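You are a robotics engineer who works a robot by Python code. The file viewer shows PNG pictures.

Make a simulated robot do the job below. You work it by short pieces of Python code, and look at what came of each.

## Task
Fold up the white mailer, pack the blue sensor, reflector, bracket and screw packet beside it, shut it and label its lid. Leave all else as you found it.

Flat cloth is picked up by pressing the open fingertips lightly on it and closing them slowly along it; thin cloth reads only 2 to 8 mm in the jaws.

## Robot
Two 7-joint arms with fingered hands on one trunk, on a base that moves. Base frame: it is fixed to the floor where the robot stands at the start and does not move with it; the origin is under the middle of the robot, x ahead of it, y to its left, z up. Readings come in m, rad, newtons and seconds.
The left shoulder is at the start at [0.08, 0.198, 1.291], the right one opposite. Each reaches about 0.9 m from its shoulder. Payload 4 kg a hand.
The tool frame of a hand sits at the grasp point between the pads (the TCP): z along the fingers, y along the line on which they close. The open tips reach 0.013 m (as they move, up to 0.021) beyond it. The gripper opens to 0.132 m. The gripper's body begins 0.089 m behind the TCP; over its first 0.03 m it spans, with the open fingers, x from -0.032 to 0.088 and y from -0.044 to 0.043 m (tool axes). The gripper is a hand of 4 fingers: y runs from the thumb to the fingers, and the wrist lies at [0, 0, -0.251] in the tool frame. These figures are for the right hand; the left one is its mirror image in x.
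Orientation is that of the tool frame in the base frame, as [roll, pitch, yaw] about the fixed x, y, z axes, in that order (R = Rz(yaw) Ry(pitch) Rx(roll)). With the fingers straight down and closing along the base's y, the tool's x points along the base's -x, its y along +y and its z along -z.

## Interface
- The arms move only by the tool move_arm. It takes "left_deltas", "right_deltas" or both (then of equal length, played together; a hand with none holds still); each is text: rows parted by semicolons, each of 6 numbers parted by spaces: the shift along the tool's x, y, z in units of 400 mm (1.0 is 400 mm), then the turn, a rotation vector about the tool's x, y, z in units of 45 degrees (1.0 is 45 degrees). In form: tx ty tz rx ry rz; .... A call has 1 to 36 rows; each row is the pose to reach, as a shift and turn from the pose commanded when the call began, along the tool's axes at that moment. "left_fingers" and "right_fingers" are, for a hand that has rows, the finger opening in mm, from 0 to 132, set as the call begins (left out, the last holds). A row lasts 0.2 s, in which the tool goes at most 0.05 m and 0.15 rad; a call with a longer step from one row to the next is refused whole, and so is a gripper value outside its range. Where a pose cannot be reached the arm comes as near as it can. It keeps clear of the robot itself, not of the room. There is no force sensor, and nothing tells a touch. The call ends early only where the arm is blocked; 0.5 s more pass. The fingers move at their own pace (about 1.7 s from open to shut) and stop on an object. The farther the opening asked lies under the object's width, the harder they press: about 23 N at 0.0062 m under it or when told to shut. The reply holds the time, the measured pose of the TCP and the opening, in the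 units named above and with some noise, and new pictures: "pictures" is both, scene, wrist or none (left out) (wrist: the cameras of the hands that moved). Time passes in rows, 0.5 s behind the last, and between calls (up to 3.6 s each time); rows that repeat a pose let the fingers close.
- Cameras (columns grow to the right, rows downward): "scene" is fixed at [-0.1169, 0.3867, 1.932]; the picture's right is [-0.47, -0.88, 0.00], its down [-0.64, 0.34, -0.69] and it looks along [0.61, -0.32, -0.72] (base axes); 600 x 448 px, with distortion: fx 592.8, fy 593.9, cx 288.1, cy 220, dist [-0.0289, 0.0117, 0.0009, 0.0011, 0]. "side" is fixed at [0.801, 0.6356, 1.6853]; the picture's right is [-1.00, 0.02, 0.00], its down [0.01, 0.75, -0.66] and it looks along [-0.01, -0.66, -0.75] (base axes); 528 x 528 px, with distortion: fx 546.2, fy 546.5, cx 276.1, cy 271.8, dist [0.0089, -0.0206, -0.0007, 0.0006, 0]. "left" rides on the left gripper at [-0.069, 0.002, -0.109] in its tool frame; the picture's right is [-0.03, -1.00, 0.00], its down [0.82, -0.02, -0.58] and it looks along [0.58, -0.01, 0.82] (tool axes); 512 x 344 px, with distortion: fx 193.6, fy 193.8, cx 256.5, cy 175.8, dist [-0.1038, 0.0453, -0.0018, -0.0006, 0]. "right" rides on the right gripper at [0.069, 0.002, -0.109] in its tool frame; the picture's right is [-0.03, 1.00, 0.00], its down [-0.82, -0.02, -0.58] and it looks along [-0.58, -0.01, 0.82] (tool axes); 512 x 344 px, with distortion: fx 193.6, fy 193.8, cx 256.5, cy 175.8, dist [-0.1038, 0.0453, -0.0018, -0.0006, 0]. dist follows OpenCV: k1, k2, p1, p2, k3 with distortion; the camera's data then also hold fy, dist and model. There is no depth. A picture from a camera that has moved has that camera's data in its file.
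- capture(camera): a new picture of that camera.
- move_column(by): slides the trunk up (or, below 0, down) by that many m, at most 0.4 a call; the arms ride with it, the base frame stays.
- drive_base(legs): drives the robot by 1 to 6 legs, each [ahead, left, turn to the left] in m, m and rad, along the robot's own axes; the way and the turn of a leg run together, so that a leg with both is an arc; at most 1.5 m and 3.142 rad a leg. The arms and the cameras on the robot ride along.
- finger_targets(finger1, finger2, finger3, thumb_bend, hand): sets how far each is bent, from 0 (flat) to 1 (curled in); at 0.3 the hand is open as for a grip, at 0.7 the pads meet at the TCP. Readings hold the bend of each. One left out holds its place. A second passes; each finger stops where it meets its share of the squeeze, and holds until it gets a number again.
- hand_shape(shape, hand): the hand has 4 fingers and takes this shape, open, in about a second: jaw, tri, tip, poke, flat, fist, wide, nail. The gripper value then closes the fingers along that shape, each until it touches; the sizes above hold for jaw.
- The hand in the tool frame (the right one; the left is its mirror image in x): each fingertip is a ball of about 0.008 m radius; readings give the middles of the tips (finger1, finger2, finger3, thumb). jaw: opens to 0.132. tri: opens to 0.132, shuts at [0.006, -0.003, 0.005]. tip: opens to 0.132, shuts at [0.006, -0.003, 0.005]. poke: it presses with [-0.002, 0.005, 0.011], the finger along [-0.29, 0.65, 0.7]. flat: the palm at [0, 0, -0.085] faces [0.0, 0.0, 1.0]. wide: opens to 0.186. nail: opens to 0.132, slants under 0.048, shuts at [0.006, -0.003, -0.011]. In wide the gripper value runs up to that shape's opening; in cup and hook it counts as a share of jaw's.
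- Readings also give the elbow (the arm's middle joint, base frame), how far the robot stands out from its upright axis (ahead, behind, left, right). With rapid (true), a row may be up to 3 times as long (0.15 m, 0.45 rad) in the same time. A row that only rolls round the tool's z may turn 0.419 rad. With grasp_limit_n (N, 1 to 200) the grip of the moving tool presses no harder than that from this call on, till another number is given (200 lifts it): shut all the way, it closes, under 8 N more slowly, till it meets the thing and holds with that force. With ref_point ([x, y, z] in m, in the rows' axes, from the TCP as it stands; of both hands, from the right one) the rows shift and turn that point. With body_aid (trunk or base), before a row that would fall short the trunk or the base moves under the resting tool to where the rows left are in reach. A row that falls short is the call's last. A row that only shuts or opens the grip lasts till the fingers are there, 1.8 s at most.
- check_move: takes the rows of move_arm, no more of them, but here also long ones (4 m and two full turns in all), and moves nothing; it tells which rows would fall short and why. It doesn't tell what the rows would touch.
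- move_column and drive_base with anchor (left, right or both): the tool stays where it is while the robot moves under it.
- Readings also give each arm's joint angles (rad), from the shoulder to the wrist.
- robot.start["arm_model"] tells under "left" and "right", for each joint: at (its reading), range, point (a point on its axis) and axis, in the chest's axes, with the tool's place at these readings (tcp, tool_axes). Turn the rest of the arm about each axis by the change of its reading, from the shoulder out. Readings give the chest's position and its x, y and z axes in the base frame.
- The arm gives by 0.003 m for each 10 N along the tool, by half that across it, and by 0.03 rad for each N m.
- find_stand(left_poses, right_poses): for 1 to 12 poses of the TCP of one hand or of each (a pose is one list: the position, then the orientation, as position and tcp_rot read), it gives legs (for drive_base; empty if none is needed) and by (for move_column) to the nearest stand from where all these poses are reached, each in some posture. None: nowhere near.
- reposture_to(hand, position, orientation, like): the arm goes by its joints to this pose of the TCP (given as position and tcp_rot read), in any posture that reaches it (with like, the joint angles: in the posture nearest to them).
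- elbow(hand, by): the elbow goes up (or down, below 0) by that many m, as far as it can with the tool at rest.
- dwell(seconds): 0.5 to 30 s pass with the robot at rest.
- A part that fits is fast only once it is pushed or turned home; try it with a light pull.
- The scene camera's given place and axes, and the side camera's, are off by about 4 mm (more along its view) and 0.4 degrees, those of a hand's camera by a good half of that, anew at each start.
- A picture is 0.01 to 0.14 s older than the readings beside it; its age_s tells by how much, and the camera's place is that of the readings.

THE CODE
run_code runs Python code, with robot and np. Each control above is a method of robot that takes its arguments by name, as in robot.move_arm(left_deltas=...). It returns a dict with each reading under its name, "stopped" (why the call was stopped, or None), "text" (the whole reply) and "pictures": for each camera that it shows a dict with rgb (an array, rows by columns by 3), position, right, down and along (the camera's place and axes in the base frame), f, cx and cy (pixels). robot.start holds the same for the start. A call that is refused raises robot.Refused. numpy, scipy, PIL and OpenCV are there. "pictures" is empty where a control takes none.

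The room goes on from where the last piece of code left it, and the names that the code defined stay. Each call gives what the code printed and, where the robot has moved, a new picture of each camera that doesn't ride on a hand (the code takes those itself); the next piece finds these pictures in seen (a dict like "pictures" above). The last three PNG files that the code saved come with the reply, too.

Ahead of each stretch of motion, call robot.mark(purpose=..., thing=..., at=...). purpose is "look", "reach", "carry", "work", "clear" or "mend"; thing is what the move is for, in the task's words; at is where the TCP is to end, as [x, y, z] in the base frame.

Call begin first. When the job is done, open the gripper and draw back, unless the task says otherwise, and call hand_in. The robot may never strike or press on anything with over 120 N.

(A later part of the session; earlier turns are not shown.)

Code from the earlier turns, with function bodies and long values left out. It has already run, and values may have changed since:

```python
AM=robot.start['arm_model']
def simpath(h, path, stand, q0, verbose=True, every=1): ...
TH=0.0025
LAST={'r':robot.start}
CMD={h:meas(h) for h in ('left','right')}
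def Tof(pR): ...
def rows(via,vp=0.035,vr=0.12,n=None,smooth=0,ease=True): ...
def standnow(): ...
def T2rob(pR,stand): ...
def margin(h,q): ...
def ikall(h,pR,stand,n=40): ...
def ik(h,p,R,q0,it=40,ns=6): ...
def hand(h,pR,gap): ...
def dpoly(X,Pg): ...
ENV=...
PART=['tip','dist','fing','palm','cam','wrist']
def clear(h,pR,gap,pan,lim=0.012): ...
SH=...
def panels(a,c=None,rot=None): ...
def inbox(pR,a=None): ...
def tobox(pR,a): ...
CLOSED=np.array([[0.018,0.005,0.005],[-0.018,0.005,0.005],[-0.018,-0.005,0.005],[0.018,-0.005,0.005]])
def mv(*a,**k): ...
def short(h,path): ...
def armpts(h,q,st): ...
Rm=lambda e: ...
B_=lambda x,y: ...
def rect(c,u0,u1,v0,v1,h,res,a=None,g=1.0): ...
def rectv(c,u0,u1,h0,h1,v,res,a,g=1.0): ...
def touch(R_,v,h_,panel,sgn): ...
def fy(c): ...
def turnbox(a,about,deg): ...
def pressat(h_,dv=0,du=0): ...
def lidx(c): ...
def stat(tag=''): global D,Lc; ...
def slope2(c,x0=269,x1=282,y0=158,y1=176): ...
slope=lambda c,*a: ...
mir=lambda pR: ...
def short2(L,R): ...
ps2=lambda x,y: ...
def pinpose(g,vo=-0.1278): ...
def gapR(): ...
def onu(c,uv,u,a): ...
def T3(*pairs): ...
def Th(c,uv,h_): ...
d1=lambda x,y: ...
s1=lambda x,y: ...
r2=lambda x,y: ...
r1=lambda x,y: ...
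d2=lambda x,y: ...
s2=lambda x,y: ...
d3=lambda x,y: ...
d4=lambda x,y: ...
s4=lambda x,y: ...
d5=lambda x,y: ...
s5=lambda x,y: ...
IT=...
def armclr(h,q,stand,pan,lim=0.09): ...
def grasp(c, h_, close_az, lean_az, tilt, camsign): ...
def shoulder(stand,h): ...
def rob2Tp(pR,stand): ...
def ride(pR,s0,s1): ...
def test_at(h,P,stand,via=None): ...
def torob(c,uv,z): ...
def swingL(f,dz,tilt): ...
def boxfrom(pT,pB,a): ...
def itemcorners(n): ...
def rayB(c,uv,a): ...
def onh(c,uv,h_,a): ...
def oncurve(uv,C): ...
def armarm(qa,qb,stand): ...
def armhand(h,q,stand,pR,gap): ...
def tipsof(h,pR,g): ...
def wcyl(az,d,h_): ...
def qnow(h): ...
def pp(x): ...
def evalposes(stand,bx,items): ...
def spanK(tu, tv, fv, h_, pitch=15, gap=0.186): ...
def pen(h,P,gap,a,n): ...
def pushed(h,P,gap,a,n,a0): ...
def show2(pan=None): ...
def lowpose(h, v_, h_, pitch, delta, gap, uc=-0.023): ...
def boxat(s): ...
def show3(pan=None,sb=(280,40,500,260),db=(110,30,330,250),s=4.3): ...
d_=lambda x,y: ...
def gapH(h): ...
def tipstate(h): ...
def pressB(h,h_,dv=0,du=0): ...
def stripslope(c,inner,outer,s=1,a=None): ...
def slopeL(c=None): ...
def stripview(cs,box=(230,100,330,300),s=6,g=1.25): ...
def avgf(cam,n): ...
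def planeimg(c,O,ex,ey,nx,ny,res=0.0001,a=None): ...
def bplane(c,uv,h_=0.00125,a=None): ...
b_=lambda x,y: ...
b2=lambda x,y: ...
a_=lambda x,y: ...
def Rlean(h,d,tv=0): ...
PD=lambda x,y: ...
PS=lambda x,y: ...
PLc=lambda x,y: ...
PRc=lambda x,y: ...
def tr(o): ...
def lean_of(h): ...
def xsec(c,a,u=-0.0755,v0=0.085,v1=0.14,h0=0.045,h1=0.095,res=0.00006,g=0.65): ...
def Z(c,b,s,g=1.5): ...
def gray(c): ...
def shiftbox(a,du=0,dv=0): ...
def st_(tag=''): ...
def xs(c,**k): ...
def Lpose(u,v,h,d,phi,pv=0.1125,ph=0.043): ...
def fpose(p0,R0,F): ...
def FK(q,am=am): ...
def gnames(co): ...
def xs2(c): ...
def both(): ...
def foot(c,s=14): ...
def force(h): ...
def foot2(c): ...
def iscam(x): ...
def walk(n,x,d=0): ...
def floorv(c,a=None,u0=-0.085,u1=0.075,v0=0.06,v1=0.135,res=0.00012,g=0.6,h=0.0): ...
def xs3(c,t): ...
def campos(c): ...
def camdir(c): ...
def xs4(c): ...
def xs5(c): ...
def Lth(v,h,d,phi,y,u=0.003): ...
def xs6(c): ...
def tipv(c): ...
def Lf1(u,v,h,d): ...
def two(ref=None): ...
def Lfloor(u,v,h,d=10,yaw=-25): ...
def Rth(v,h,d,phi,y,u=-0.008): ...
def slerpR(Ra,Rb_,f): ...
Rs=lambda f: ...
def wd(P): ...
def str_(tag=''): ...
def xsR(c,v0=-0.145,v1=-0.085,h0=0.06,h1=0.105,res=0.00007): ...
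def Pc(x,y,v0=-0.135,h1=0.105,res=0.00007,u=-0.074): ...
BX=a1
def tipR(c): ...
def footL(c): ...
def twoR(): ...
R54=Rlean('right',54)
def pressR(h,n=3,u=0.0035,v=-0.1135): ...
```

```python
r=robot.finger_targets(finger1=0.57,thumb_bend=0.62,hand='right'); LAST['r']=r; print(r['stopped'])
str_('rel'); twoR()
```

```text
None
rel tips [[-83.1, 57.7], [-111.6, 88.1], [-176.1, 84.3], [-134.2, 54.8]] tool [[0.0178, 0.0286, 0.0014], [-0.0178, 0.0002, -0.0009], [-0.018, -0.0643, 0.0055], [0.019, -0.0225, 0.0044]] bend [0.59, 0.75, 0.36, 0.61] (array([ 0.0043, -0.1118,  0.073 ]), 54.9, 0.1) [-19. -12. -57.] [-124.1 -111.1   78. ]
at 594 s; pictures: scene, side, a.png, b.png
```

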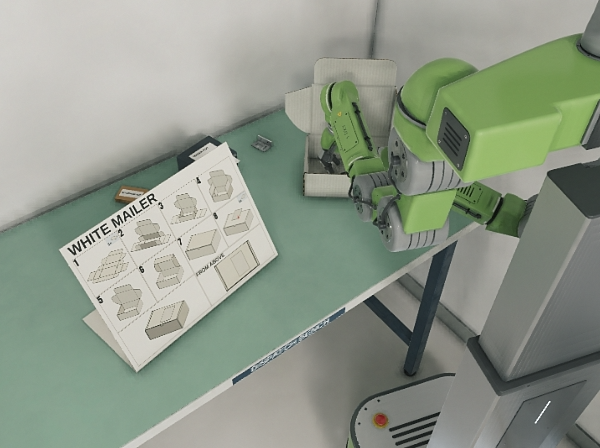

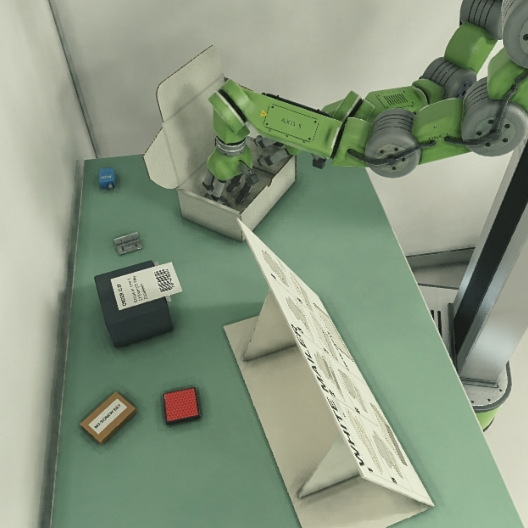

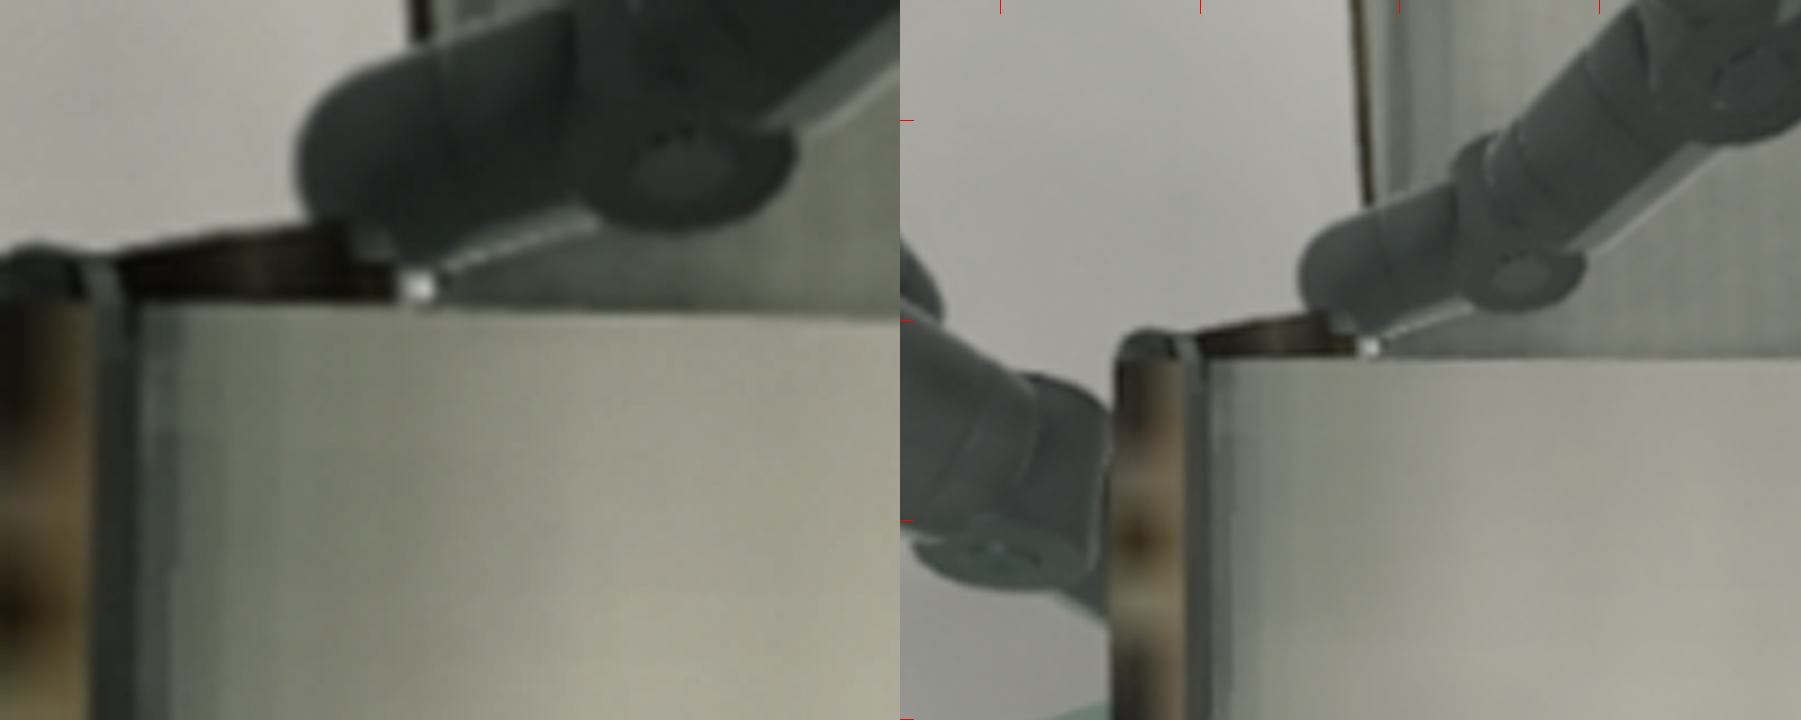

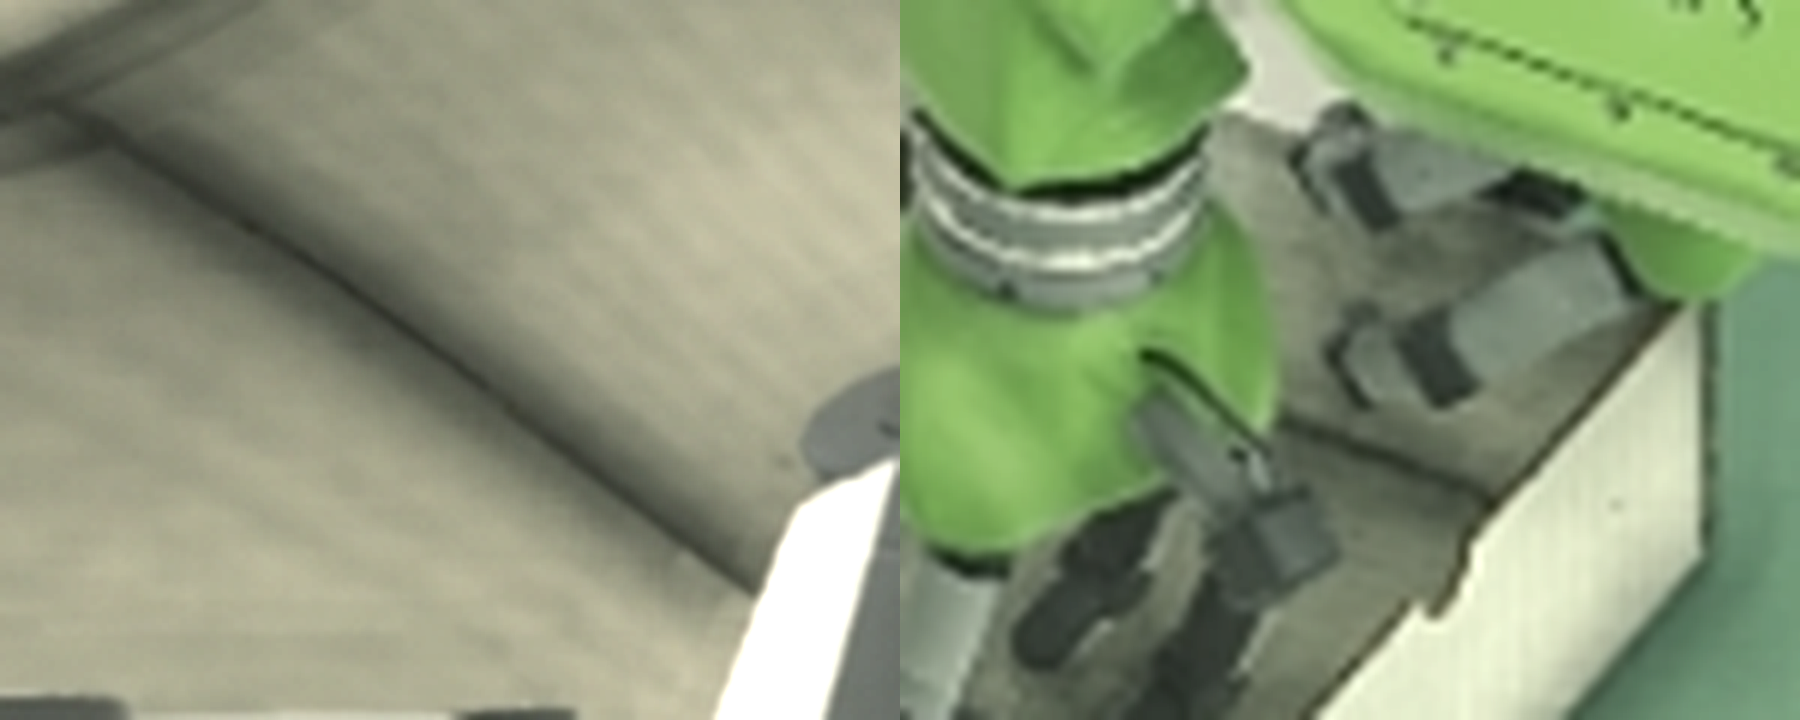

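```python
a=Tof(CMD['right'])
p=rows([a,inbox(((0.0043,-0.1122,0.0735),R54))],0.05,0.15,3)+rows([inbox(((0.0043,-0.1122,0.0735),R54)),inbox(((0.0043,-0.1122,0.0805),R54))],0.05,0.15,2)
r=mv(R=p)
str_('unl'); twoR()
```

```text
TEXT ["right joints allow a turn about the tool's z of: [2.967, -2.967]"]
rows 5 clock 595.6
right T [ 0.1257 -0.1181  0.0811] err mm [ 1.5 -0.7  0.6] deg [-0.2  0.1  0. ] open 0.037 q [-0.808, -0.169, 0.562, 1.464, -0.323, -1.73, 0.065]
unl tips [[-80.8, 62.6], [-110.6, 96.0], [-176.0, 92.6], [-132.5, 63.9]] tool [[0.0188, 0.031, 0.0054], [-0.0181, 0.0011, -0.0004], [-0.018, -0.0643, 0.0055], [0.018, -0.0207, 0.0046]] bend [0.56, 0.74, 0.36, 0.62] (array([ 0.0059, -0.1117,  0.0811]), 54.0, -0.1) [-8. -3. -6.] [-122.8 -111.    89.9]
at 596 s; pictures: scene, side, a.png, b.png
```

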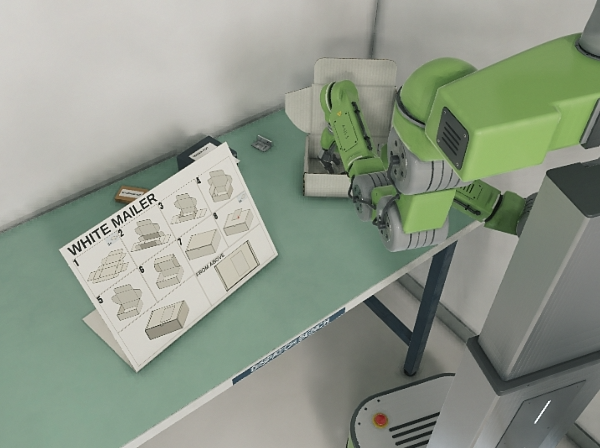

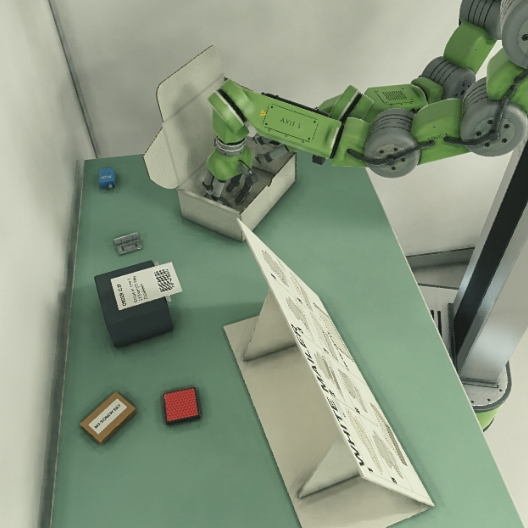

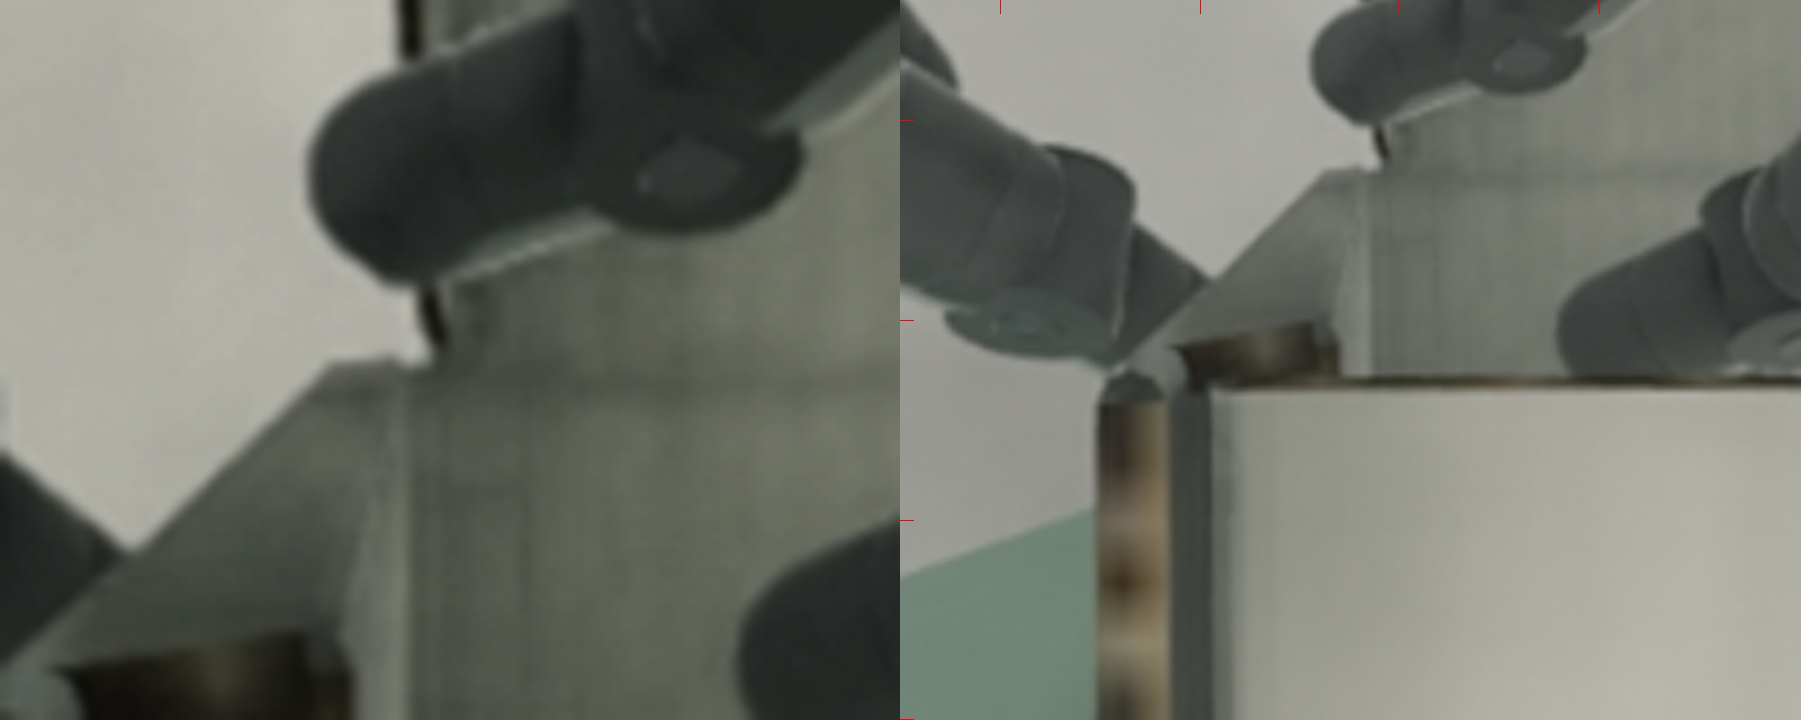

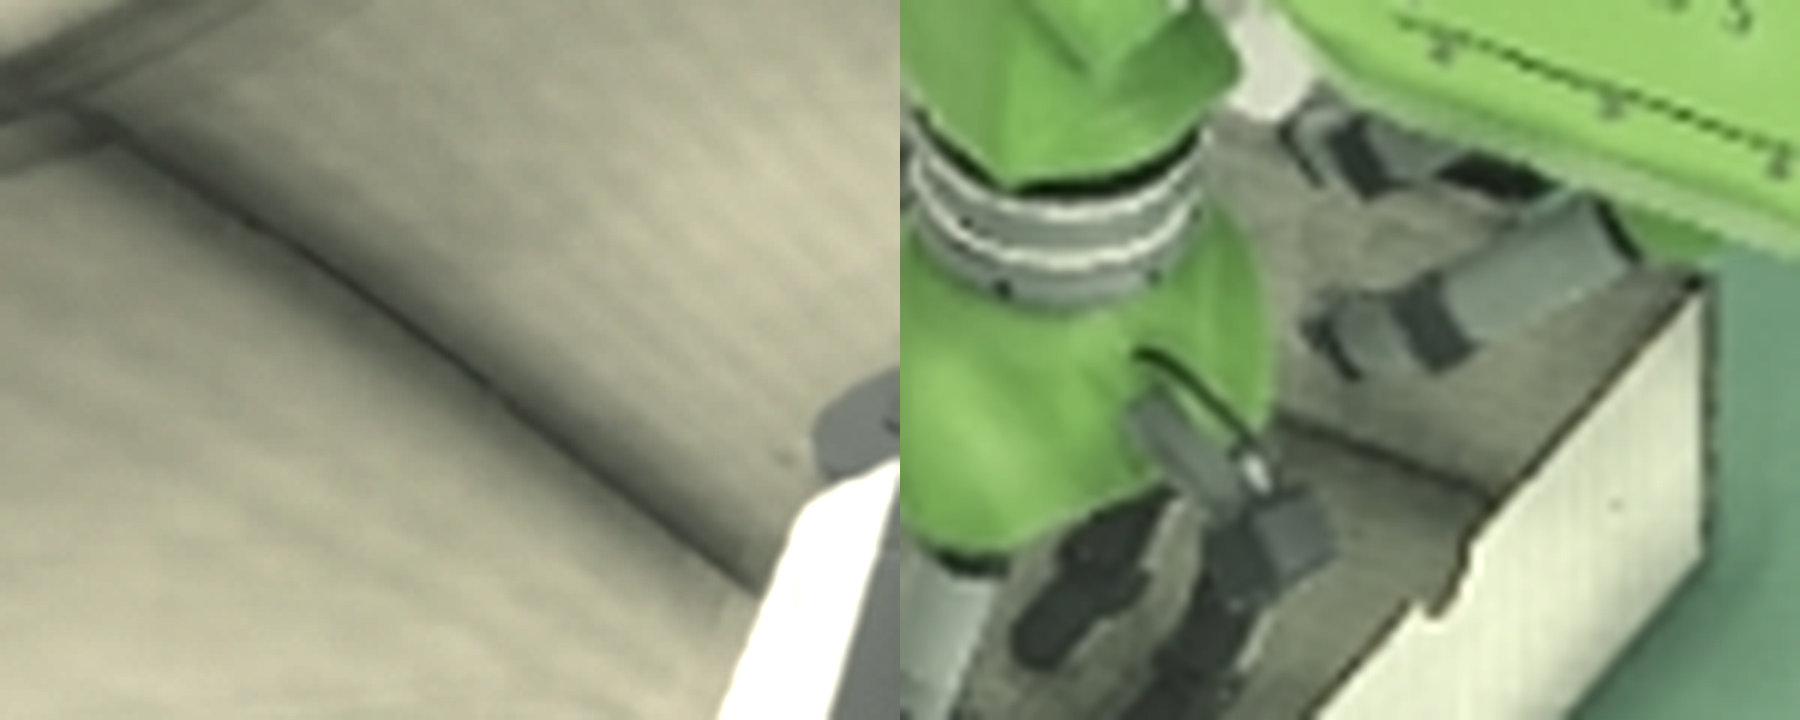

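```python
print({k:np.round(np.array(v),4).tolist() for k,v in SH.items()})
print({k:np.round(np.array(v),3).tolist() for k,v in ENV.items()})
print(IT); print(PART)
print(AM['left']['range'],AM['right']['range'])
print(CLOSED)
print(LAST['r']['text'])
```

```text
{'base': [[-0.0775, -0.1175], [0.0775, -0.1175], [0.0775, 0.1175], [-0.0775, 0.1175]], 'F': [[-0.156, -0.115], [-0.0775, -0.115], [-0.0775, 0.115], [-0.156, 0.115]], 'B': [[0.0775, -0.115], [0.156, -0.115], [0.156, 0.115], [0.0775, 0.115]], 'lid': [[0.156, -0.108], [0.304, -0.108], [0.304, 0.108], [0.156, 0.108]], 'tuck': [[0.304, -0.103], [0.362, -0.103], [0.377, -0.088], [0.377, 0.088], [0.362, 0.103], [0.304, 0.103]], 'eFL': [[-0.0795, 0.115], [-0.154, 0.115], [-0.151, 0.166], [-0.138, 0.189], [-0.0805, 0.189]], 'eBL': [[0.0795, 0.115], [0.154, 0.115], [0.151, 0.166], [0.138, 0.189], [0.0805, 0.189]], 'dL': [[0.157, 0.108], [0.298, 0.108], [0.274, 0.178], [0.219, 0.178], [0.19, 0.157], [0.168, 0.133]], 'oL': [[-0.0775, 0.1175], [0.0775, 0.1175], [0.0775, 0.197], [-0.0775, 0.197]], 'iL': [[-0.075, 0.204], [0.075, 0.204], [0.071, 0.282], [-0.071, 0.282]], 'eFR': [[-0.0795, -0.115], [-0.154, -0.115], [-0.151, -0.166], [-0.138, -0.189], [-0.0805, -0.189]], 'eBR': [[0.0795, -0.115], [0.154, -0.115], [0.151, -0.166], [0.138, -0.189], [0.0805, -0.189]], 'dR': [[0.157, -0.108], [0.298, -0.108], [0.274, -0.178], [0.219, -0.178], [0.19, -0.157], [0.168, -0.133]], 'oR': [[-0.0775, -0.1175], [0.0775, -0.1175], [0.0775, -0.197], [-0.0775, -0.197]], 'iR': [[-0.075, -0.204], [0.075, -0.204], [0.071, -0.282], [-0.071, -0.282]]}
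{'table': [[-0.122, -0.229, -0.002], [0.551, -0.255, -0.002], [0.6, 1.0, -0.002], [-0.074, 1.0, -0.002]], 'tfront': [[-0.122, -0.229, -0.002], [-0.074, 1.0, -0.002], [-0.074, 1.0, -0.04], [-0.122, -0.229, -0.04]], 'board': [[0.029, 0.696, 0.004], [0.094, 0.282, 0.004], [0.244, 0.305, 0.262], [0.177, 0.721, 0.263]], 'wall': [[-1.0, -0.412, -1.0], [0.62, -0.475, -1.0], [0.62, -0.475, 1.0], [-1.0, -0.412, 1.0]], 'bwall': [[0.57, -0.475, -1.0], [0.62, 1.0, -1.0], [0.62, 1.0, 1.0], [0.57, -0.475, 1.0]], 'disp': [[0.396, 0.193, 0.072], [0.501, 0.211, 0.072], [0.48, 0.322, 0.072], [0.374, 0.302, 0.072]], 'disp0': [[0.396, 0.193, 0.0], [0.501, 0.211, 0.0], [0.501, 0.211, 0.072], [0.396, 0.193, 0.072]], 'disp1': [[0.501, 0.211, 0.0], [0.48, 0.322, 0.0], [0.48, 0.322, 0.072], [0.501, 0.211, 0.072]], 'disp2': [[0.48, 0.322, 0.0], [0.374, 0.302, 0.0], [0.374, 0.302, 0.072], [0.48, 0.322, 0.072]], 'disp3': [[0.374, 0.302, 0.0], [0.396, 0.193, 0.0], [0.396, 0.193, 0.072], [0.374, 0.302, 0.072]], 'label': [[0.471, 0.224, 0.074], [0.358, 0.204, 0.074], [0.346, 0.277, 0.074], [0.457, 0.301, 0.074]]}
{'sensor': {'c': array([ 0.489, -0.158]), 'ang': 1, 'sz': (0.032, 0.05, 0.019)}, 'bracket': {'c': array([0.449, 0.066]), 'ang': 15, 'sz': (0.05, 0.032, 0.019)}, 'reflector': {'c': array([0.374, 0.464]), 'ang': 1.7, 'sz': (0.054, 0.054, 0.011)}, 'packet': {'c': array([0.491, 0.464]), 'ang': 40, 'sz': (0.073, 0.049, 0.014)}}
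['tip', 'dist', 'fing', 'palm', 'cam', 'wrist']
[[-1.8675, 1.8675], [-1.15192, 2.16421], [-0.45379, 1.65806], [0.03491, 2.56563], [-2.86234, 2.86234], [-2.86234, 2.86234], [-3.00197, 3.00197]] [[-1.8675, 1.8675], [-1.15192, 2.16421], [-0.45379, 1.65806], [0.03491, 2.56563], [-2.86234, 2.86234], [-2.86234, 2.86234], [-3.00197, 3.00197]]
[[ 0.018  0.005  0.005]
 [-0.018  0.005  0.005]
 [-0.018 -0.005  0.005]
 [ 0.018 -0.005  0.005]]
clock: 595.6
left_position: [0.8927, -0.3033, 0.8719]
left_tcp_rot: [-3.135, -0.168, -0.952]
left_opening: 0.014
left_shape: jaw
left_bend: [0.66, 0.66, 0.66, 0.65]
left_fingertips: [[-0.0174, 0.0149, 0.0057], [0.0181, 0.0136, 0.0053], [0.0181, -0.0141, 0.0056], [-0.0194, -0.0148, 0.0056]]
left_joint angles: [-0.101, 0.124, 0.742, 0.922, 0.778, -2.03, -1.56]
left_elbow: [0.5725, -0.189, 1.0898]
right_position: [0.8139, -0.4138, 0.9336]
right_tcp_rot: [-3.136, 0.943, 2.609]
right_opening: 0.037
right_shape: fingers
right_bend: [0.56, 0.74, 0.36, 0.62]
right_fingertips: [[0.0188, 0.031, 0.0054], [-0.0181, 0.0011, -0.0004], [-0.018, -0.0643, 0.0055], [0.018, -0.0207, 0.0046]]
right_joint angles: [-0.808, -0.169, 0.562, 1.464, -0.323, -1.73, 0.065]
right_elbow: [0.3937, -0.4901, 1.0278]
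right joints allow a turn about the tool's z of: [2.967, -2.967]
trunk travel left (down, up): [-0.746, 0.094]
robot x, y, heading: [0.2916, -0.3225, -0.171]
stands out: [0.642, 0.275, 0.275, 0.299]
chest position: [0.295, -0.3242, 1.337]
chest axes: [[0.9856, -0.1689, -0.0007], [0.1689, 0.9856, -0.0004], [0.0008, 0.0003, 1.0]]
at 596 s; pictures: none, as the robot has not moved
```

```python
BX.update(oR=90,iR=180,kR=0)
st0=standnow(); print(st0)
for h in ('left','right'): print(h,np.round(armpts(h,np.array(LAST['r'][h+'_joint angles']),st0),3).tolist())
show3(panels(BX))
GA=dict(sensor=(1,-90,18,-1),reflector=(1.7,90,38,1),bracket=(105,15,5,-1),packet=(150,60,43,1))
BP=dict(BX); BP.update(cu=0.285,cv=-0.107,rot=-90)
panP=panels(BP)
for cz in (1.337,1.43,1.25):
  stp=(-0.15,0.19,0,cz); print('cz',cz)
  for n,g in GA.items():
    P=grasp(IT[n]['c'],0.014,*g); sols=ikall('right',P,stp,14)
    print(' ',n,clear('right',P,0.075,panP,0.015),[(np.round(q,1).tolist(),round(margin('right',q).min(),2),armclr('right',q,stp,panP)) for q in sols[:2]])
```

```text
(np.float64(-0.3676886355347234), np.float64(0.0658072863392753), np.float64(-20.441287101945225), np.float64(1.337))
left [[-0.225, 0.225, 0.585], [-0.225, 0.225, 0.485], [-0.206, 0.215, 0.318], [-0.071, 0.148, 0.237], [0.022, 0.103, 0.223], [0.204, 0.013, 0.268], [0.209, 0.003, 0.199]]
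right [[-0.363, -0.145, 0.585], [-0.363, -0.146, 0.485], [-0.388, -0.158, 0.319], [-0.3, -0.116, 0.178], [-0.207, -0.07, 0.171], [-0.028, 0.016, 0.23], [0.014, -0.021, 0.189]]
cz 1.337
  sensor ['table/tip -2'] [([0.1, 0.6, 0.3, 0.6, 0.3, -1.9, 0.5], np.float64(0.61), {}), ([0.1, 0.8, -0.0, 0.9, 2.2, 2.0, 2.3], np.float64(0.43), {})]
  reflector ['table/tip -7'] [([-0.6, 0.6, 0.4, 0.5, 1.0, -1.3, 0.8], np.float64(0.46), {'board': 0.082})]
  bracket ['table/tip 2'] [([-0.1, 0.2, 0.9, 0.6, 0.6, -1.9, -1.1], np.float64(0.56), {}), ([-0.1, 0.3, 0.6, 0.8, 2.5, 2.0, 0.8], np.float64(0.39), {})]
  packet ['table/tip -7'] [([-0.6, 0.9, -0.1, 0.4, 0.7, -0.8, 1.0], np.float64(0.39), {'board': 0.087}), ([-0.6, 0.9, 0.1, 0.2, -2.8, 0.7, -2.6], np.float64(0.08), {'board': 0.084})]
cz 1.43
  sensor ['table/tip -2'] []
  reflector ['table/tip -7'] []
  bracket ['table/tip 2'] [([-0.1, 0.4, 0.4, 0.8, 0.5, -1.7, -1.2], np.float64(0.73), {}), ([-0.1, 0.4, 0.2, 0.9, 2.6, 1.7, 0.9], np.float64(0.24), {})]
  packet ['table/tip -7'] []
cz 1.25
  sensor ['table/tip -2'] [([0.1, 0.8, 0.1, 1.1, 0.5, -2.3, 0.6], np.float64(0.53), {'dR': 0.087}), ([0.1, 0.8, -0.1, 1.2, 1.9, 2.3, 2.0], np.float64(0.34), {'dR': 0.087})]
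  reflector ['table/tip -7'] [([-0.6, 0.6, 0.3, 0.9, 1.1, -1.7, 1.1], np.float64(0.8), {})]
  bracket ['table/tip 2'] [([-0.1, 0.3, 0.7, 1.0, 0.9, -2.4, -0.8], np.float64(0.43), {}), ([-0.1, 0.4, 0.5, 1.2, 2.1, 2.5, 0.4], np.float64(0.33), {})]
  packet ['table/tip -7'] [([-0.6, 0.7, 0.2, 0.8, 0.7, -1.2, 1.4], np.float64(0.64), {})]
at 596 s; pictures: a.png, b.png
```

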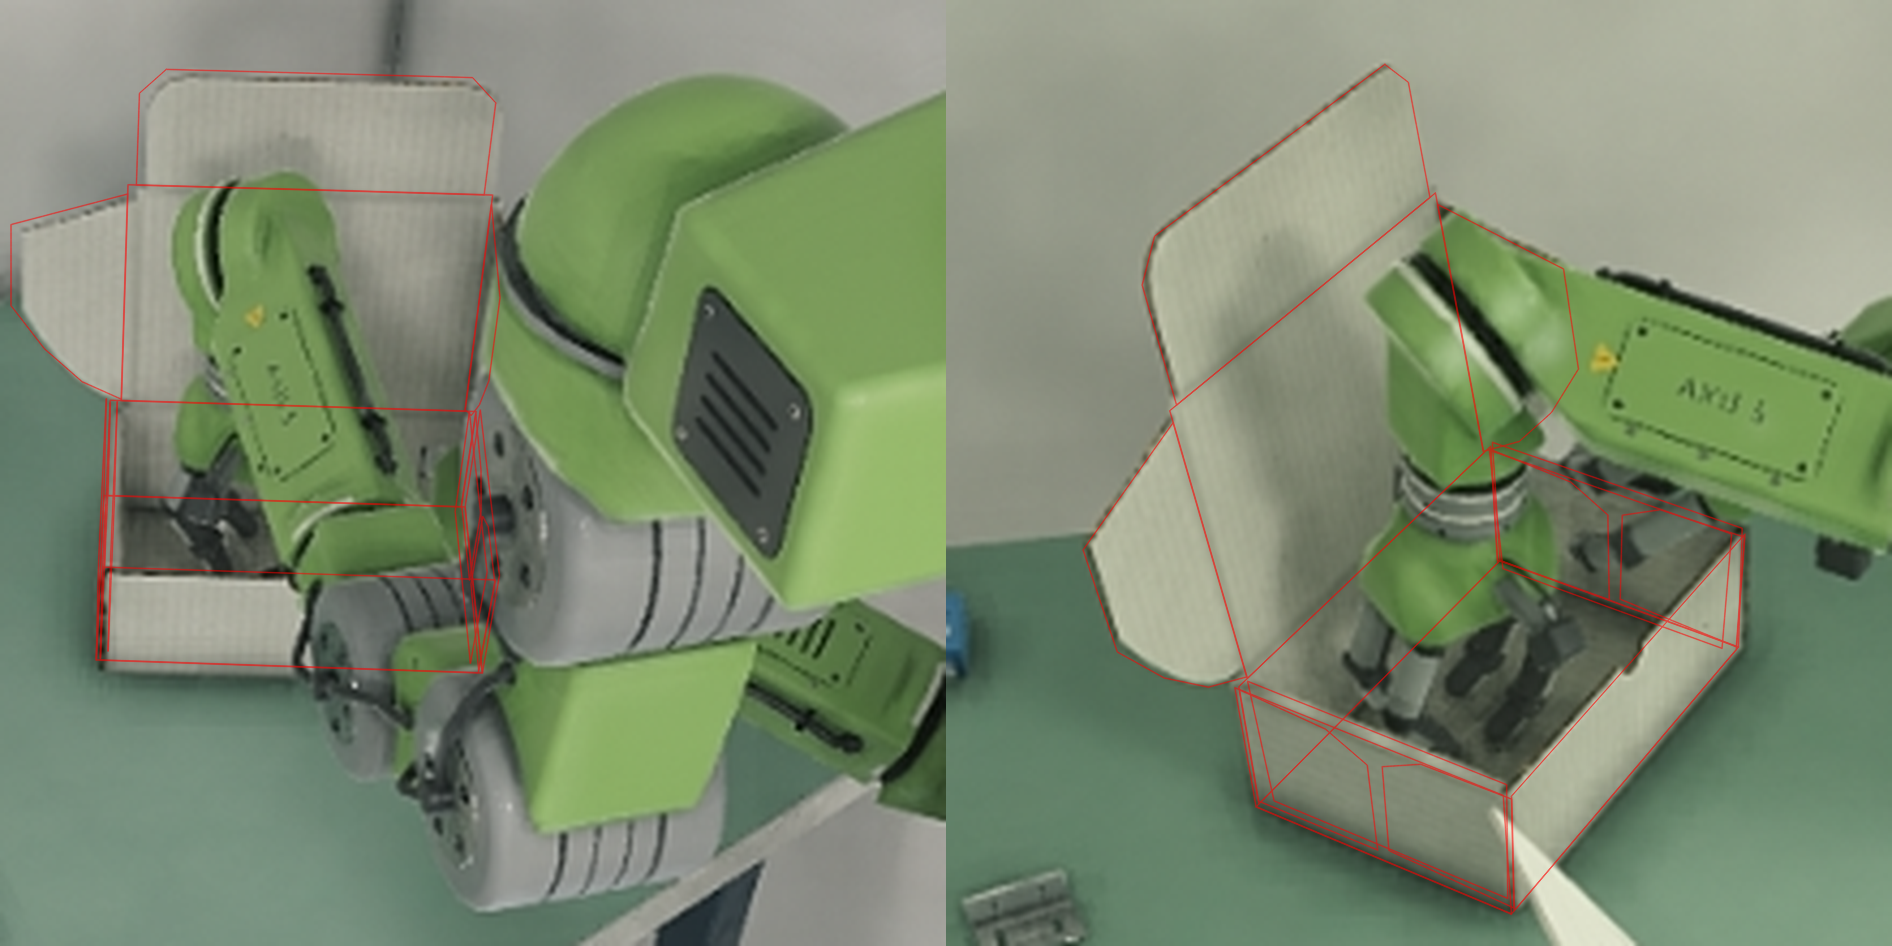

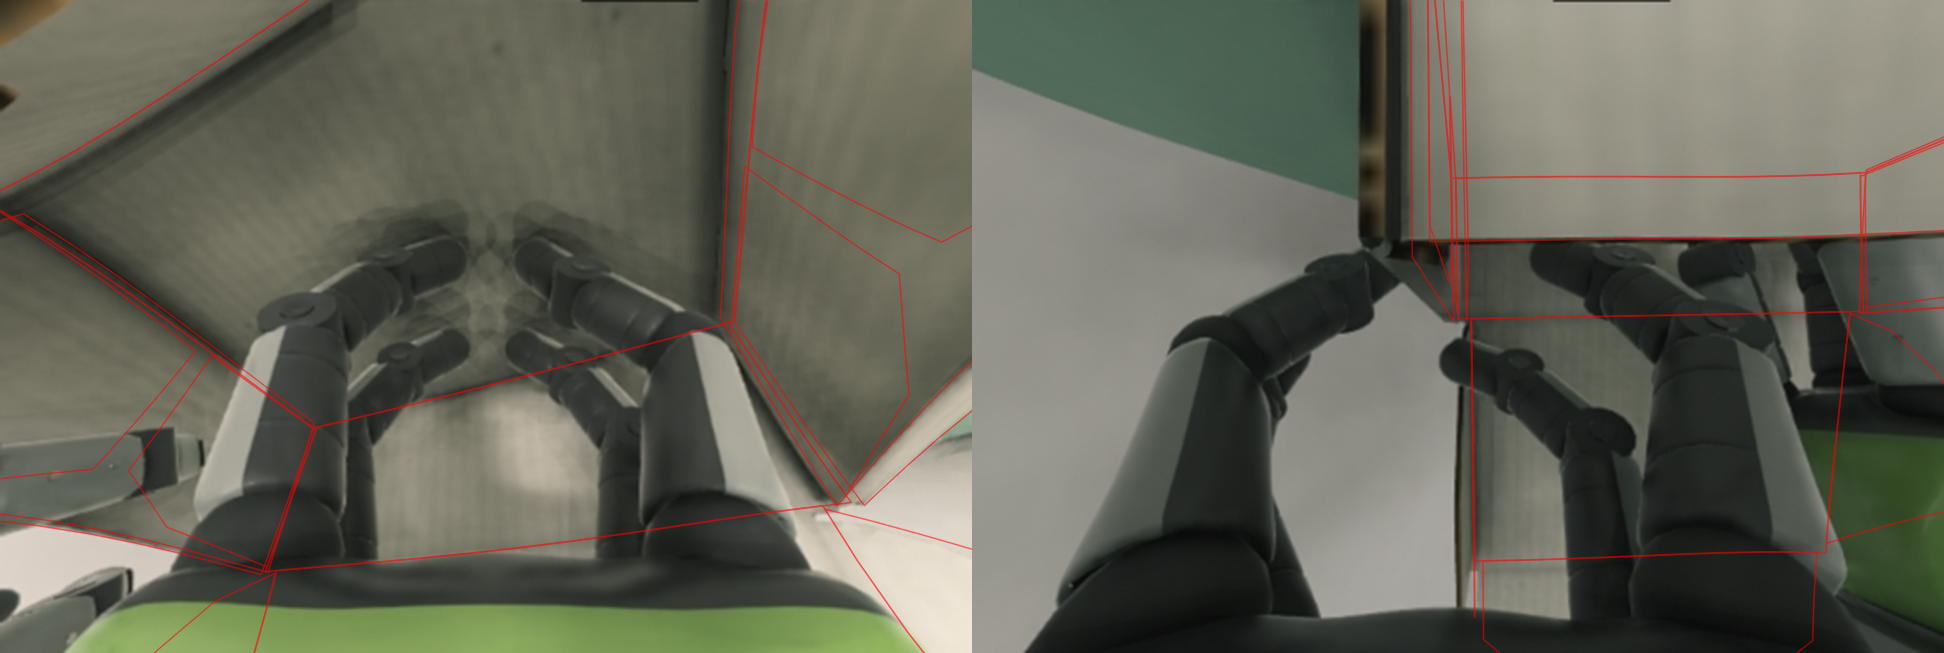

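```python
def mclear(h,pR,gap,pan,skip=('table',)):
    X,r,k=hand(h,pR,gap); best=(1,'')
    for n,Pg in {**pan,**ENV}.items():
        if n in skip or n=='base': continue
        d=dpoly(X,Pg)-r-(TH/2 if n in pan else 0); i=d.argmin()
        if d[i]<best[0]: best=(round(float(d[i]),3),n+'/'+PART[int(k[i])])
    return best
def gtip(c,htip,close_az,lean_az,tilt,camsign,both=False):
    # lower pair of tips at c (or the TCP over c with both)
    p,R_=grasp(c,0,close_az,lean_az,tilt,camsign)
    t=[R_@np.array([s*0.018,0,0.005]) for s in (1,-1)]; lo=min(t,key=lambda x:x[2]); m=(t[0]+t[1])/2 if both else lo
    return np.array([c[0]-m[0],c[1]-m[1],htip-lo[2]]),R_
stp=(-0.15,0.19,0,1.30)
qg={}
for n,g in GA.items():
    P=gtip(IT[n]['c'],0.007,*g,both=n in('sensor','bracket')); sols=[q for q in ikall('right',P,stp,14) if q[5]<0]; qg[n]=sols[0]
    print(n,np.round(P[0],3),mclear('right',P,0.075,panP),np.round(sols[0],2),armclr('right',sols[0],stp,panP,0.11))
for tilt in (38,):
  for az in (-30,-45,-60,-90):
    for du,dv in ((0.06,-0.035),(0.06,0.0),(0.06,0.02),(0.0,-0.035),(0.0,0.015),(-0.05,-0.035)):
        P=gtip((BP['cu']+du,BP['cv']+dv),0.013,az+90,az,tilt,1); sols=[q for q in ikall('right',P,stp,10) if q[5]<0]
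        print(az,du,dv,mclear('right',P,0.064,panP),[(np.round(q,1).tolist(),round(float(margin('right',q).min()),2),armclr('right',q,stp,panP,0.1)) for q in sols[:1]])
```

```text
sensor [ 0.489 -0.156  0.017] (0.024, 'oL/fing') [ 0.13  0.62  0.35  0.75  0.38 -2.05  0.51] {'dR': 0.099, 'bwall': 0.096}
reflector [0.374 0.475 0.022] (0.06, 'disp/palm') [-0.63  0.92 -0.4   1.17  1.02 -1.57  1.03] {'board': 0.079}
bracket [0.449 0.066 0.014] (0.044, 'F/fing') [-0.13  0.27  0.64  0.94  0.8  -2.21 -0.91] {}
packet [0.496 0.472 0.023] (0.044, 'disp/palm') [-0.6   0.84  0.12  0.52  0.67 -0.96  1.2 ] {'board': 0.087}
-30 0.06 -0.035 (-0.011, 'B/fing') [([0.2, -0.5, 0.7, 1.7, 0.3, -1.6, 2.3], 0.67, {'dR': 0.068})]
-30 0.06 0.0 (-0.003, 'iL/tip') [([0.1, -0.5, 0.8, 1.7, 0.2, -1.6, 2.4], 0.55, {'dR': 0.099})]
-30 0.06 0.02 (-0.011, 'F/fing') [([0.0, -0.6, 0.9, 1.6, 0.2, -1.6, 2.5], 0.49, {})]
-30 0.0 -0.035 (-0.011, 'B/fing') [([0.3, -0.6, 0.6, 1.9, 0.3, -1.6, 2.3], 0.55, {'dR': 0.065})]
-30 0.0 0.015 (-0.006, 'F/fing') [([0.1, -0.7, 0.7, 1.9, 0.2, -1.6, 2.5], 0.48, {})]
-30 -0.05 -0.035 (-0.017, 'dR/palm') [([0.3, -0.6, 0.3, 2.3, 0.4, -1.6, 2.2], 0.29, {'dR': 0.091})]
-45 0.06 -0.035 (-0.01, 'B/fing') [([0.1, -0.7, 1.2, 1.3, 0.0, -1.5, 2.7], 0.29, {'dR': 0.096})]
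-45 0.06 0.0 (-0.007, 'iL/tip') []
-45 0.06 0.02 (-0.012, 'F/fing') [([-0.1, -0.2, 0.4, 1.8, 0.1, -1.9, 2.9], 0.09, {})]
-45 0.0 -0.035 (-0.01, 'B/fing') [([0.1, -0.5, 0.5, 2.0, 0.2, -1.8, 2.7], 0.3, {'dR': 0.092})]
-45 0.0 0.015 (-0.008, 'F/fing') [([-0.1, -0.8, 1.1, 1.6, 0.0, -1.7, 2.9], 0.1, {})]
-45 -0.05 -0.035 (-0.013, 'dR/palm') [([0.2, -1.1, 1.2, 1.7, 0.0, -1.4, 2.6], 0.06, {})]
-60 0.06 -0.035 (-0.009, 'B/dist') []
-60 0.06 0.0 (-0.008, 'iL/tip') []
-60 0.06 0.02 (-0.012, 'F/fing') []
-60 0.0 -0.035 (-0.009, 'B/dist') []
-60 0.0 0.015 (-0.009, 'F/fing') [([-0.1, -0.2, 0.1, 2.1, 0.1, -2.2, -3.0], 0.02, {})]
-60 -0.05 -0.035 (-0.01, 'iR/fing') []
-90 0.06 -0.035 (-0.009, 'iL/fing') [([-0.0, -0.3, 1.2, 0.8, 0.0, -2.1, -2.5], 0.41, {})]
-90 0.06 0.0 (-0.009, 'iL/fing') [([-0.1, -0.0, 0.6, 1.3, 0.2, -2.4, -2.3], 0.44, {'F': 0.094, 'eFR': 0.096, 'oR': 0.094, 'iR': 0.097})]
-90 0.06 0.02 (-0.009, 'iL/fing') [([-0.2, -0.2, 1.1, 0.9, 0.2, -2.3, -2.3], 0.57, {})]
-90 0.0 -0.035 (0.005, 'B/tip') [([-0.0, -0.3, 0.8, 1.4, 0.2, -2.4, -2.5], 0.51, {})]
-90 0.0 0.015 (-0.001, 'F/fing') [([-0.2, -0.3, 0.9, 1.4, 0.3, -2.5, -2.2], 0.38, {})]
-90 -0.05 -0.035 (0.001, 'iR/fing') [([-0.0, -0.5, 0.8, 1.6, 0.2, -2.4, -2.4], 0.47, {})]
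at 596 s; pictures: none, as the robot has not moved
```

```python
for g in (0.012,0.04,0.062):
    X,r,k=hand('right',(np.zeros(3),np.eye(3)),g)
    print(g,[(round(z,2),round(float((np.abs(X[:,1])+r)[(np.abs(X[:,2]-z)<0.008)].max()),3)) for z in (0,-0.02,-0.04,-0.06,-0.08,-0.1) if (np.abs(X[:,2]-z)<0.008).any()])
for cz in (1.337,1.30):
  stp=(-0.15,0.19,0,cz); print('cz',cz)
  for u in (0.20,0.225,0.25,0.33):
    for v,tilt in ((-0.075,0),(-0.145,18)):
        P=grasp((u,v),0.018,0,-90,tilt,-1); q,e=ik('right',*T2rob(P,stp),qg['sensor'],80,30)
        A=armpts('right',q,stp)
        print(u,v,mclear('right',P,0.05,panP),round(e,4),np.round(q,1).tolist(),round(float(margin('right',q).min()),2),armclr('right',q,stp,panP,0.1),np.round(A[3],2),np.round(A[4],2))
```

```text
0.012 [(0, 0.026), (-0.02, 0.041), (-0.04, 0.049), (-0.06, 0.048), (-0.08, 0.045), (-0.1, 0.044)]
0.04 [(0, 0.039), (-0.02, 0.049), (-0.04, 0.053), (-0.06, 0.052), (-0.08, 0.047), (-0.1, 0.044)]
0.062 [(0, 0.049), (-0.02, 0.057), (-0.04, 0.057), (-0.06, 0.056), (-0.08, 0.049), (-0.1, 0.044)]
cz 1.337
0.2 -0.075 (-0.009, 'oR/tip') 0.0 [0.2, -0.7, 1.0, 1.6, 1.0, -2.5, 0.7] 0.41 {'dR': 0.083} [-0.09 -0.    0.2 ] [ 0.01 -0.03  0.2 ]
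0.2 -0.145 (-0.013, 'dR/palm') 0.0 [0.2, -0.6, 0.8, 1.7, 0.5, -2.3, 0.5] 0.54 {'dR': 0.081} [-0.09 -0.    0.19] [ 0.01 -0.02  0.19]
0.225 -0.075 (-0.006, 'iR/fing') 0.0 [0.2, -0.6, 1.0, 1.5, 0.9, -2.4, 0.7] 0.42 {'dR': 0.082} [-0.07 -0.01  0.2 ] [ 0.03 -0.03  0.2 ]
0.225 -0.145 (-0.006, 'iR/fing') 0.0 [0.2, -0.5, 0.8, 1.6, 0.5, -2.3, 0.6] 0.53 {'dR': 0.082} [-0.07 -0.01  0.19] [ 0.03 -0.03  0.19]
0.25 -0.075 (0.018, 'F/fing') 0.0 [0.2, -0.5, 1.0, 1.4, 0.9, -2.4, 0.7] 0.43 {'dR': 0.081} [-0.04 -0.01  0.21] [ 0.06 -0.03  0.2 ]
0.25 -0.145 (0.007, 'F/cam') 0.0 [0.2, -0.4, 0.8, 1.5, 0.5, -2.3, 0.6] 0.54 {'dR': 0.081} [-0.04 -0.01  0.19] [ 0.06 -0.03  0.19]
0.33 -0.075 (0.009, 'iL/fing') 0.0 [0.2, -0.2, 0.9, 1.2, 0.9, -2.4, 0.7] 0.48 {'dR': 0.084} [ 0.03 -0.02  0.21] [ 0.13 -0.04  0.21]
0.33 -0.145 (0.007, 'F/cam') 0.0 [0.1, -0.1, 0.7, 1.3, 0.5, -2.3, 0.6] 0.58 {'dR': 0.086} [ 0.03 -0.02  0.2 ] [ 0.13 -0.04  0.2 ]
cz 1.3
0.2 -0.075 (-0.009, 'oR/tip') 0.0 [0.2, -0.8, 1.2, 1.5, 1.0, -2.6, 0.8] 0.31 {'dR': 0.081} [-0.09 -0.    0.19] [ 0.01 -0.03  0.19]
0.2 -0.145 (-0.013, 'dR/palm') 0.0 [0.2, -0.6, 0.9, 1.7, 0.6, -2.5, 0.6] 0.41 {'dR': 0.079} [-0.09 -0.    0.16] [ 0.02 -0.03  0.17]
0.225 -0.075 (-0.006, 'iR/fing') 0.0 [0.2, -0.7, 1.2, 1.4, 1.0, -2.5, 0.8] 0.32 {'dR': 0.08} [-0.06 -0.01  0.19] [ 0.04 -0.03  0.19]
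0.225 -0.145 (-0.006, 'iR/fing') 0.0 [0.2, -0.6, 1.0, 1.6, 0.6, -2.5, 0.6] 0.41 {'dR': 0.08} [-0.06 -0.01  0.17] [ 0.04 -0.03  0.17]
0.25 -0.075 (0.018, 'F/fing') 0.0 [0.2, -0.6, 1.2, 1.3, 1.0, -2.5, 0.8] 0.33 {'dR': 0.079} [-0.04 -0.01  0.19] [ 0.06 -0.03  0.19]
0.25 -0.145 (0.007, 'F/cam') 0.0 [0.2, -0.5, 1.0, 1.5, 0.6, -2.4, 0.6] 0.41 {'dR': 0.079} [-0.04 -0.01  0.17] [ 0.06 -0.03  0.17]
0.33 -0.075 (0.009, 'iL/fing') 0.0 [0.2, -0.2, 1.1, 1.1, 1.0, -2.5, 0.8] 0.39 {'dR': 0.082} [ 0.04 -0.02  0.2 ] [ 0.14 -0.04  0.2 ]
0.33 -0.145 (0.007, 'F/cam') 0.0 [0.2, -0.2, 0.9, 1.2, 0.6, -2.4, 0.7] 0.46 {'dR': 0.084} [ 0.04 -0.02  0.18] [ 0.14 -0.04  0.18]
at 596 s; pictures: none, as the robot has not moved
```

```python
BP=dict(BX); BP.update(cu=0.235,cv=-0.107,rot=-90); panP=panels(BP)
stp=(-0.15,0.19,0,1.32)
for tilt in (6,10,14,18):
    P=gtip(IT['sensor']['c'],0.007,1,-90,tilt,-1,both=True); q,e=ik('right',*T2rob(P,stp),qg['sensor'],80,30)
    print(tilt,mclear('right',P,0.06,panP),round(e,4),np.round(q,2),armclr('right',q,stp,panP,0.11))
for du,dv,tilt in ((-0.035,-0.04,14),(-0.035,0.035,0),(0.04,0.026,0)):
    P=grasp((BP['cu']+du,BP['cv']+dv),0.018,0,-90,tilt,-1); q,e=ik('right',*T2rob(P,stp),qg['sensor'],80,30)
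    print(du,dv,mclear('right',P,0.05,panP),round(e,4),np.round(q,2),armclr('right',q,stp,panP,0.11))
Lb=tobox(Tof(CMD['left']),BX); print(np.round(Lb[0],4),force('left'))
def boxway(a,b,n):
    out=[]
    for t in np.linspace(0,1,n):
        c=dict(a); c.update({k:a[k]+(b[k]-a[k])*t for k in ('cu','cv','rot')}); out.append(c)
    return out
pl=[inbox(Lb,c) for c in boxway(BX,BP,8)]
simpath('left',pl,st0,qnow('left'))
print(short('left',pl[1:]))
```

```text
6 (0.034, 'bwall/fing') 0.0 [ 0.22  0.69  0.28  0.68  0.56 -1.99  0.41] {'lid': 0.106, 'tuck': 0.105, 'dL': 0.105, 'bwall': 0.093}
10 (0.034, 'bwall/fing') 0.0 [ 0.19  0.67  0.3   0.7   0.49 -1.99  0.44] {'bwall': 0.094}
14 (0.034, 'bwall/fing') 0.0 [ 0.16  0.65  0.3   0.71  0.41 -1.98  0.46] {'bwall': 0.095}
18 (0.034, 'bwall/fing') 0.0 [ 0.13  0.64  0.31  0.72  0.34 -1.97  0.48] {'bwall': 0.096}
-0.035 -0.04 (0.009, 'B/tip') 0.0 [ 0.28 -0.6   0.89  1.68  0.67 -2.41  0.55] {'dR': 0.07}
-0.035 0.035 (0.015, 'F/fing') 0.0 [ 0.24 -0.71  1.06  1.58  0.99 -2.5   0.75] {'dR': 0.084}
0.04 0.026 (0.014, 'iL/fing') 0.0 [ 0.21 -0.44  1.06  1.29  0.96 -2.47  0.75] {'dR': 0.081}
[0.016  0.0231 0.0109] (array([-11.,  -1., -30.]), array([-0.5, -0.2,  0. ]))
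0 [ 0.223 -0.024  0.011] e0.0000 [-0.1   0.13  0.7   0.94  0.77 -2.01 -1.58] elb [-0.07  0.15  0.23] wr [0.2  0.02 0.26]
1 [ 0.229 -0.038  0.011] e0.0000 [-0.11  0.22  0.64  0.9   0.79 -2.   -1.69] elb [-0.06  0.14  0.24] wr [0.22 0.   0.26]
2 [ 0.235 -0.052  0.011] e0.0000 [-0.12  0.3   0.57  0.86  0.79 -1.99 -1.8 ] elb [-0.05  0.13  0.24] wr [ 0.23 -0.01  0.26]
3 [ 0.24  -0.067  0.011] e0.0000 [-0.14  0.39  0.5   0.82  0.8  -1.97 -1.92] elb [-0.03  0.12  0.25] wr [ 0.24 -0.02  0.26]
4 [ 0.245 -0.081  0.011] e0.0000 [-0.15  0.48  0.42  0.77  0.79 -1.95 -2.04] elb [-0.02  0.11  0.26] wr [ 0.25 -0.04  0.26]
5 [ 0.25  -0.095  0.011] e0.0000 [-0.16  0.59  0.34  0.71  0.79 -1.92 -2.16] elb [-0.01  0.1   0.27] wr [ 0.26 -0.05  0.26]
6 [ 0.254 -0.109  0.011] e0.0000 [-0.18  0.7   0.24  0.65  0.77 -1.88 -2.3 ] elb [0.   0.09 0.29] wr [ 0.27 -0.07  0.26]
7 [ 0.258 -0.123  0.011] e0.0000 [-0.19  0.85  0.12  0.56  0.74 -1.82 -2.44] elb [0.02 0.08 0.31] wr [ 0.28 -0.08  0.26]
every row is in reach
at 596 s; pictures: scene, side
```

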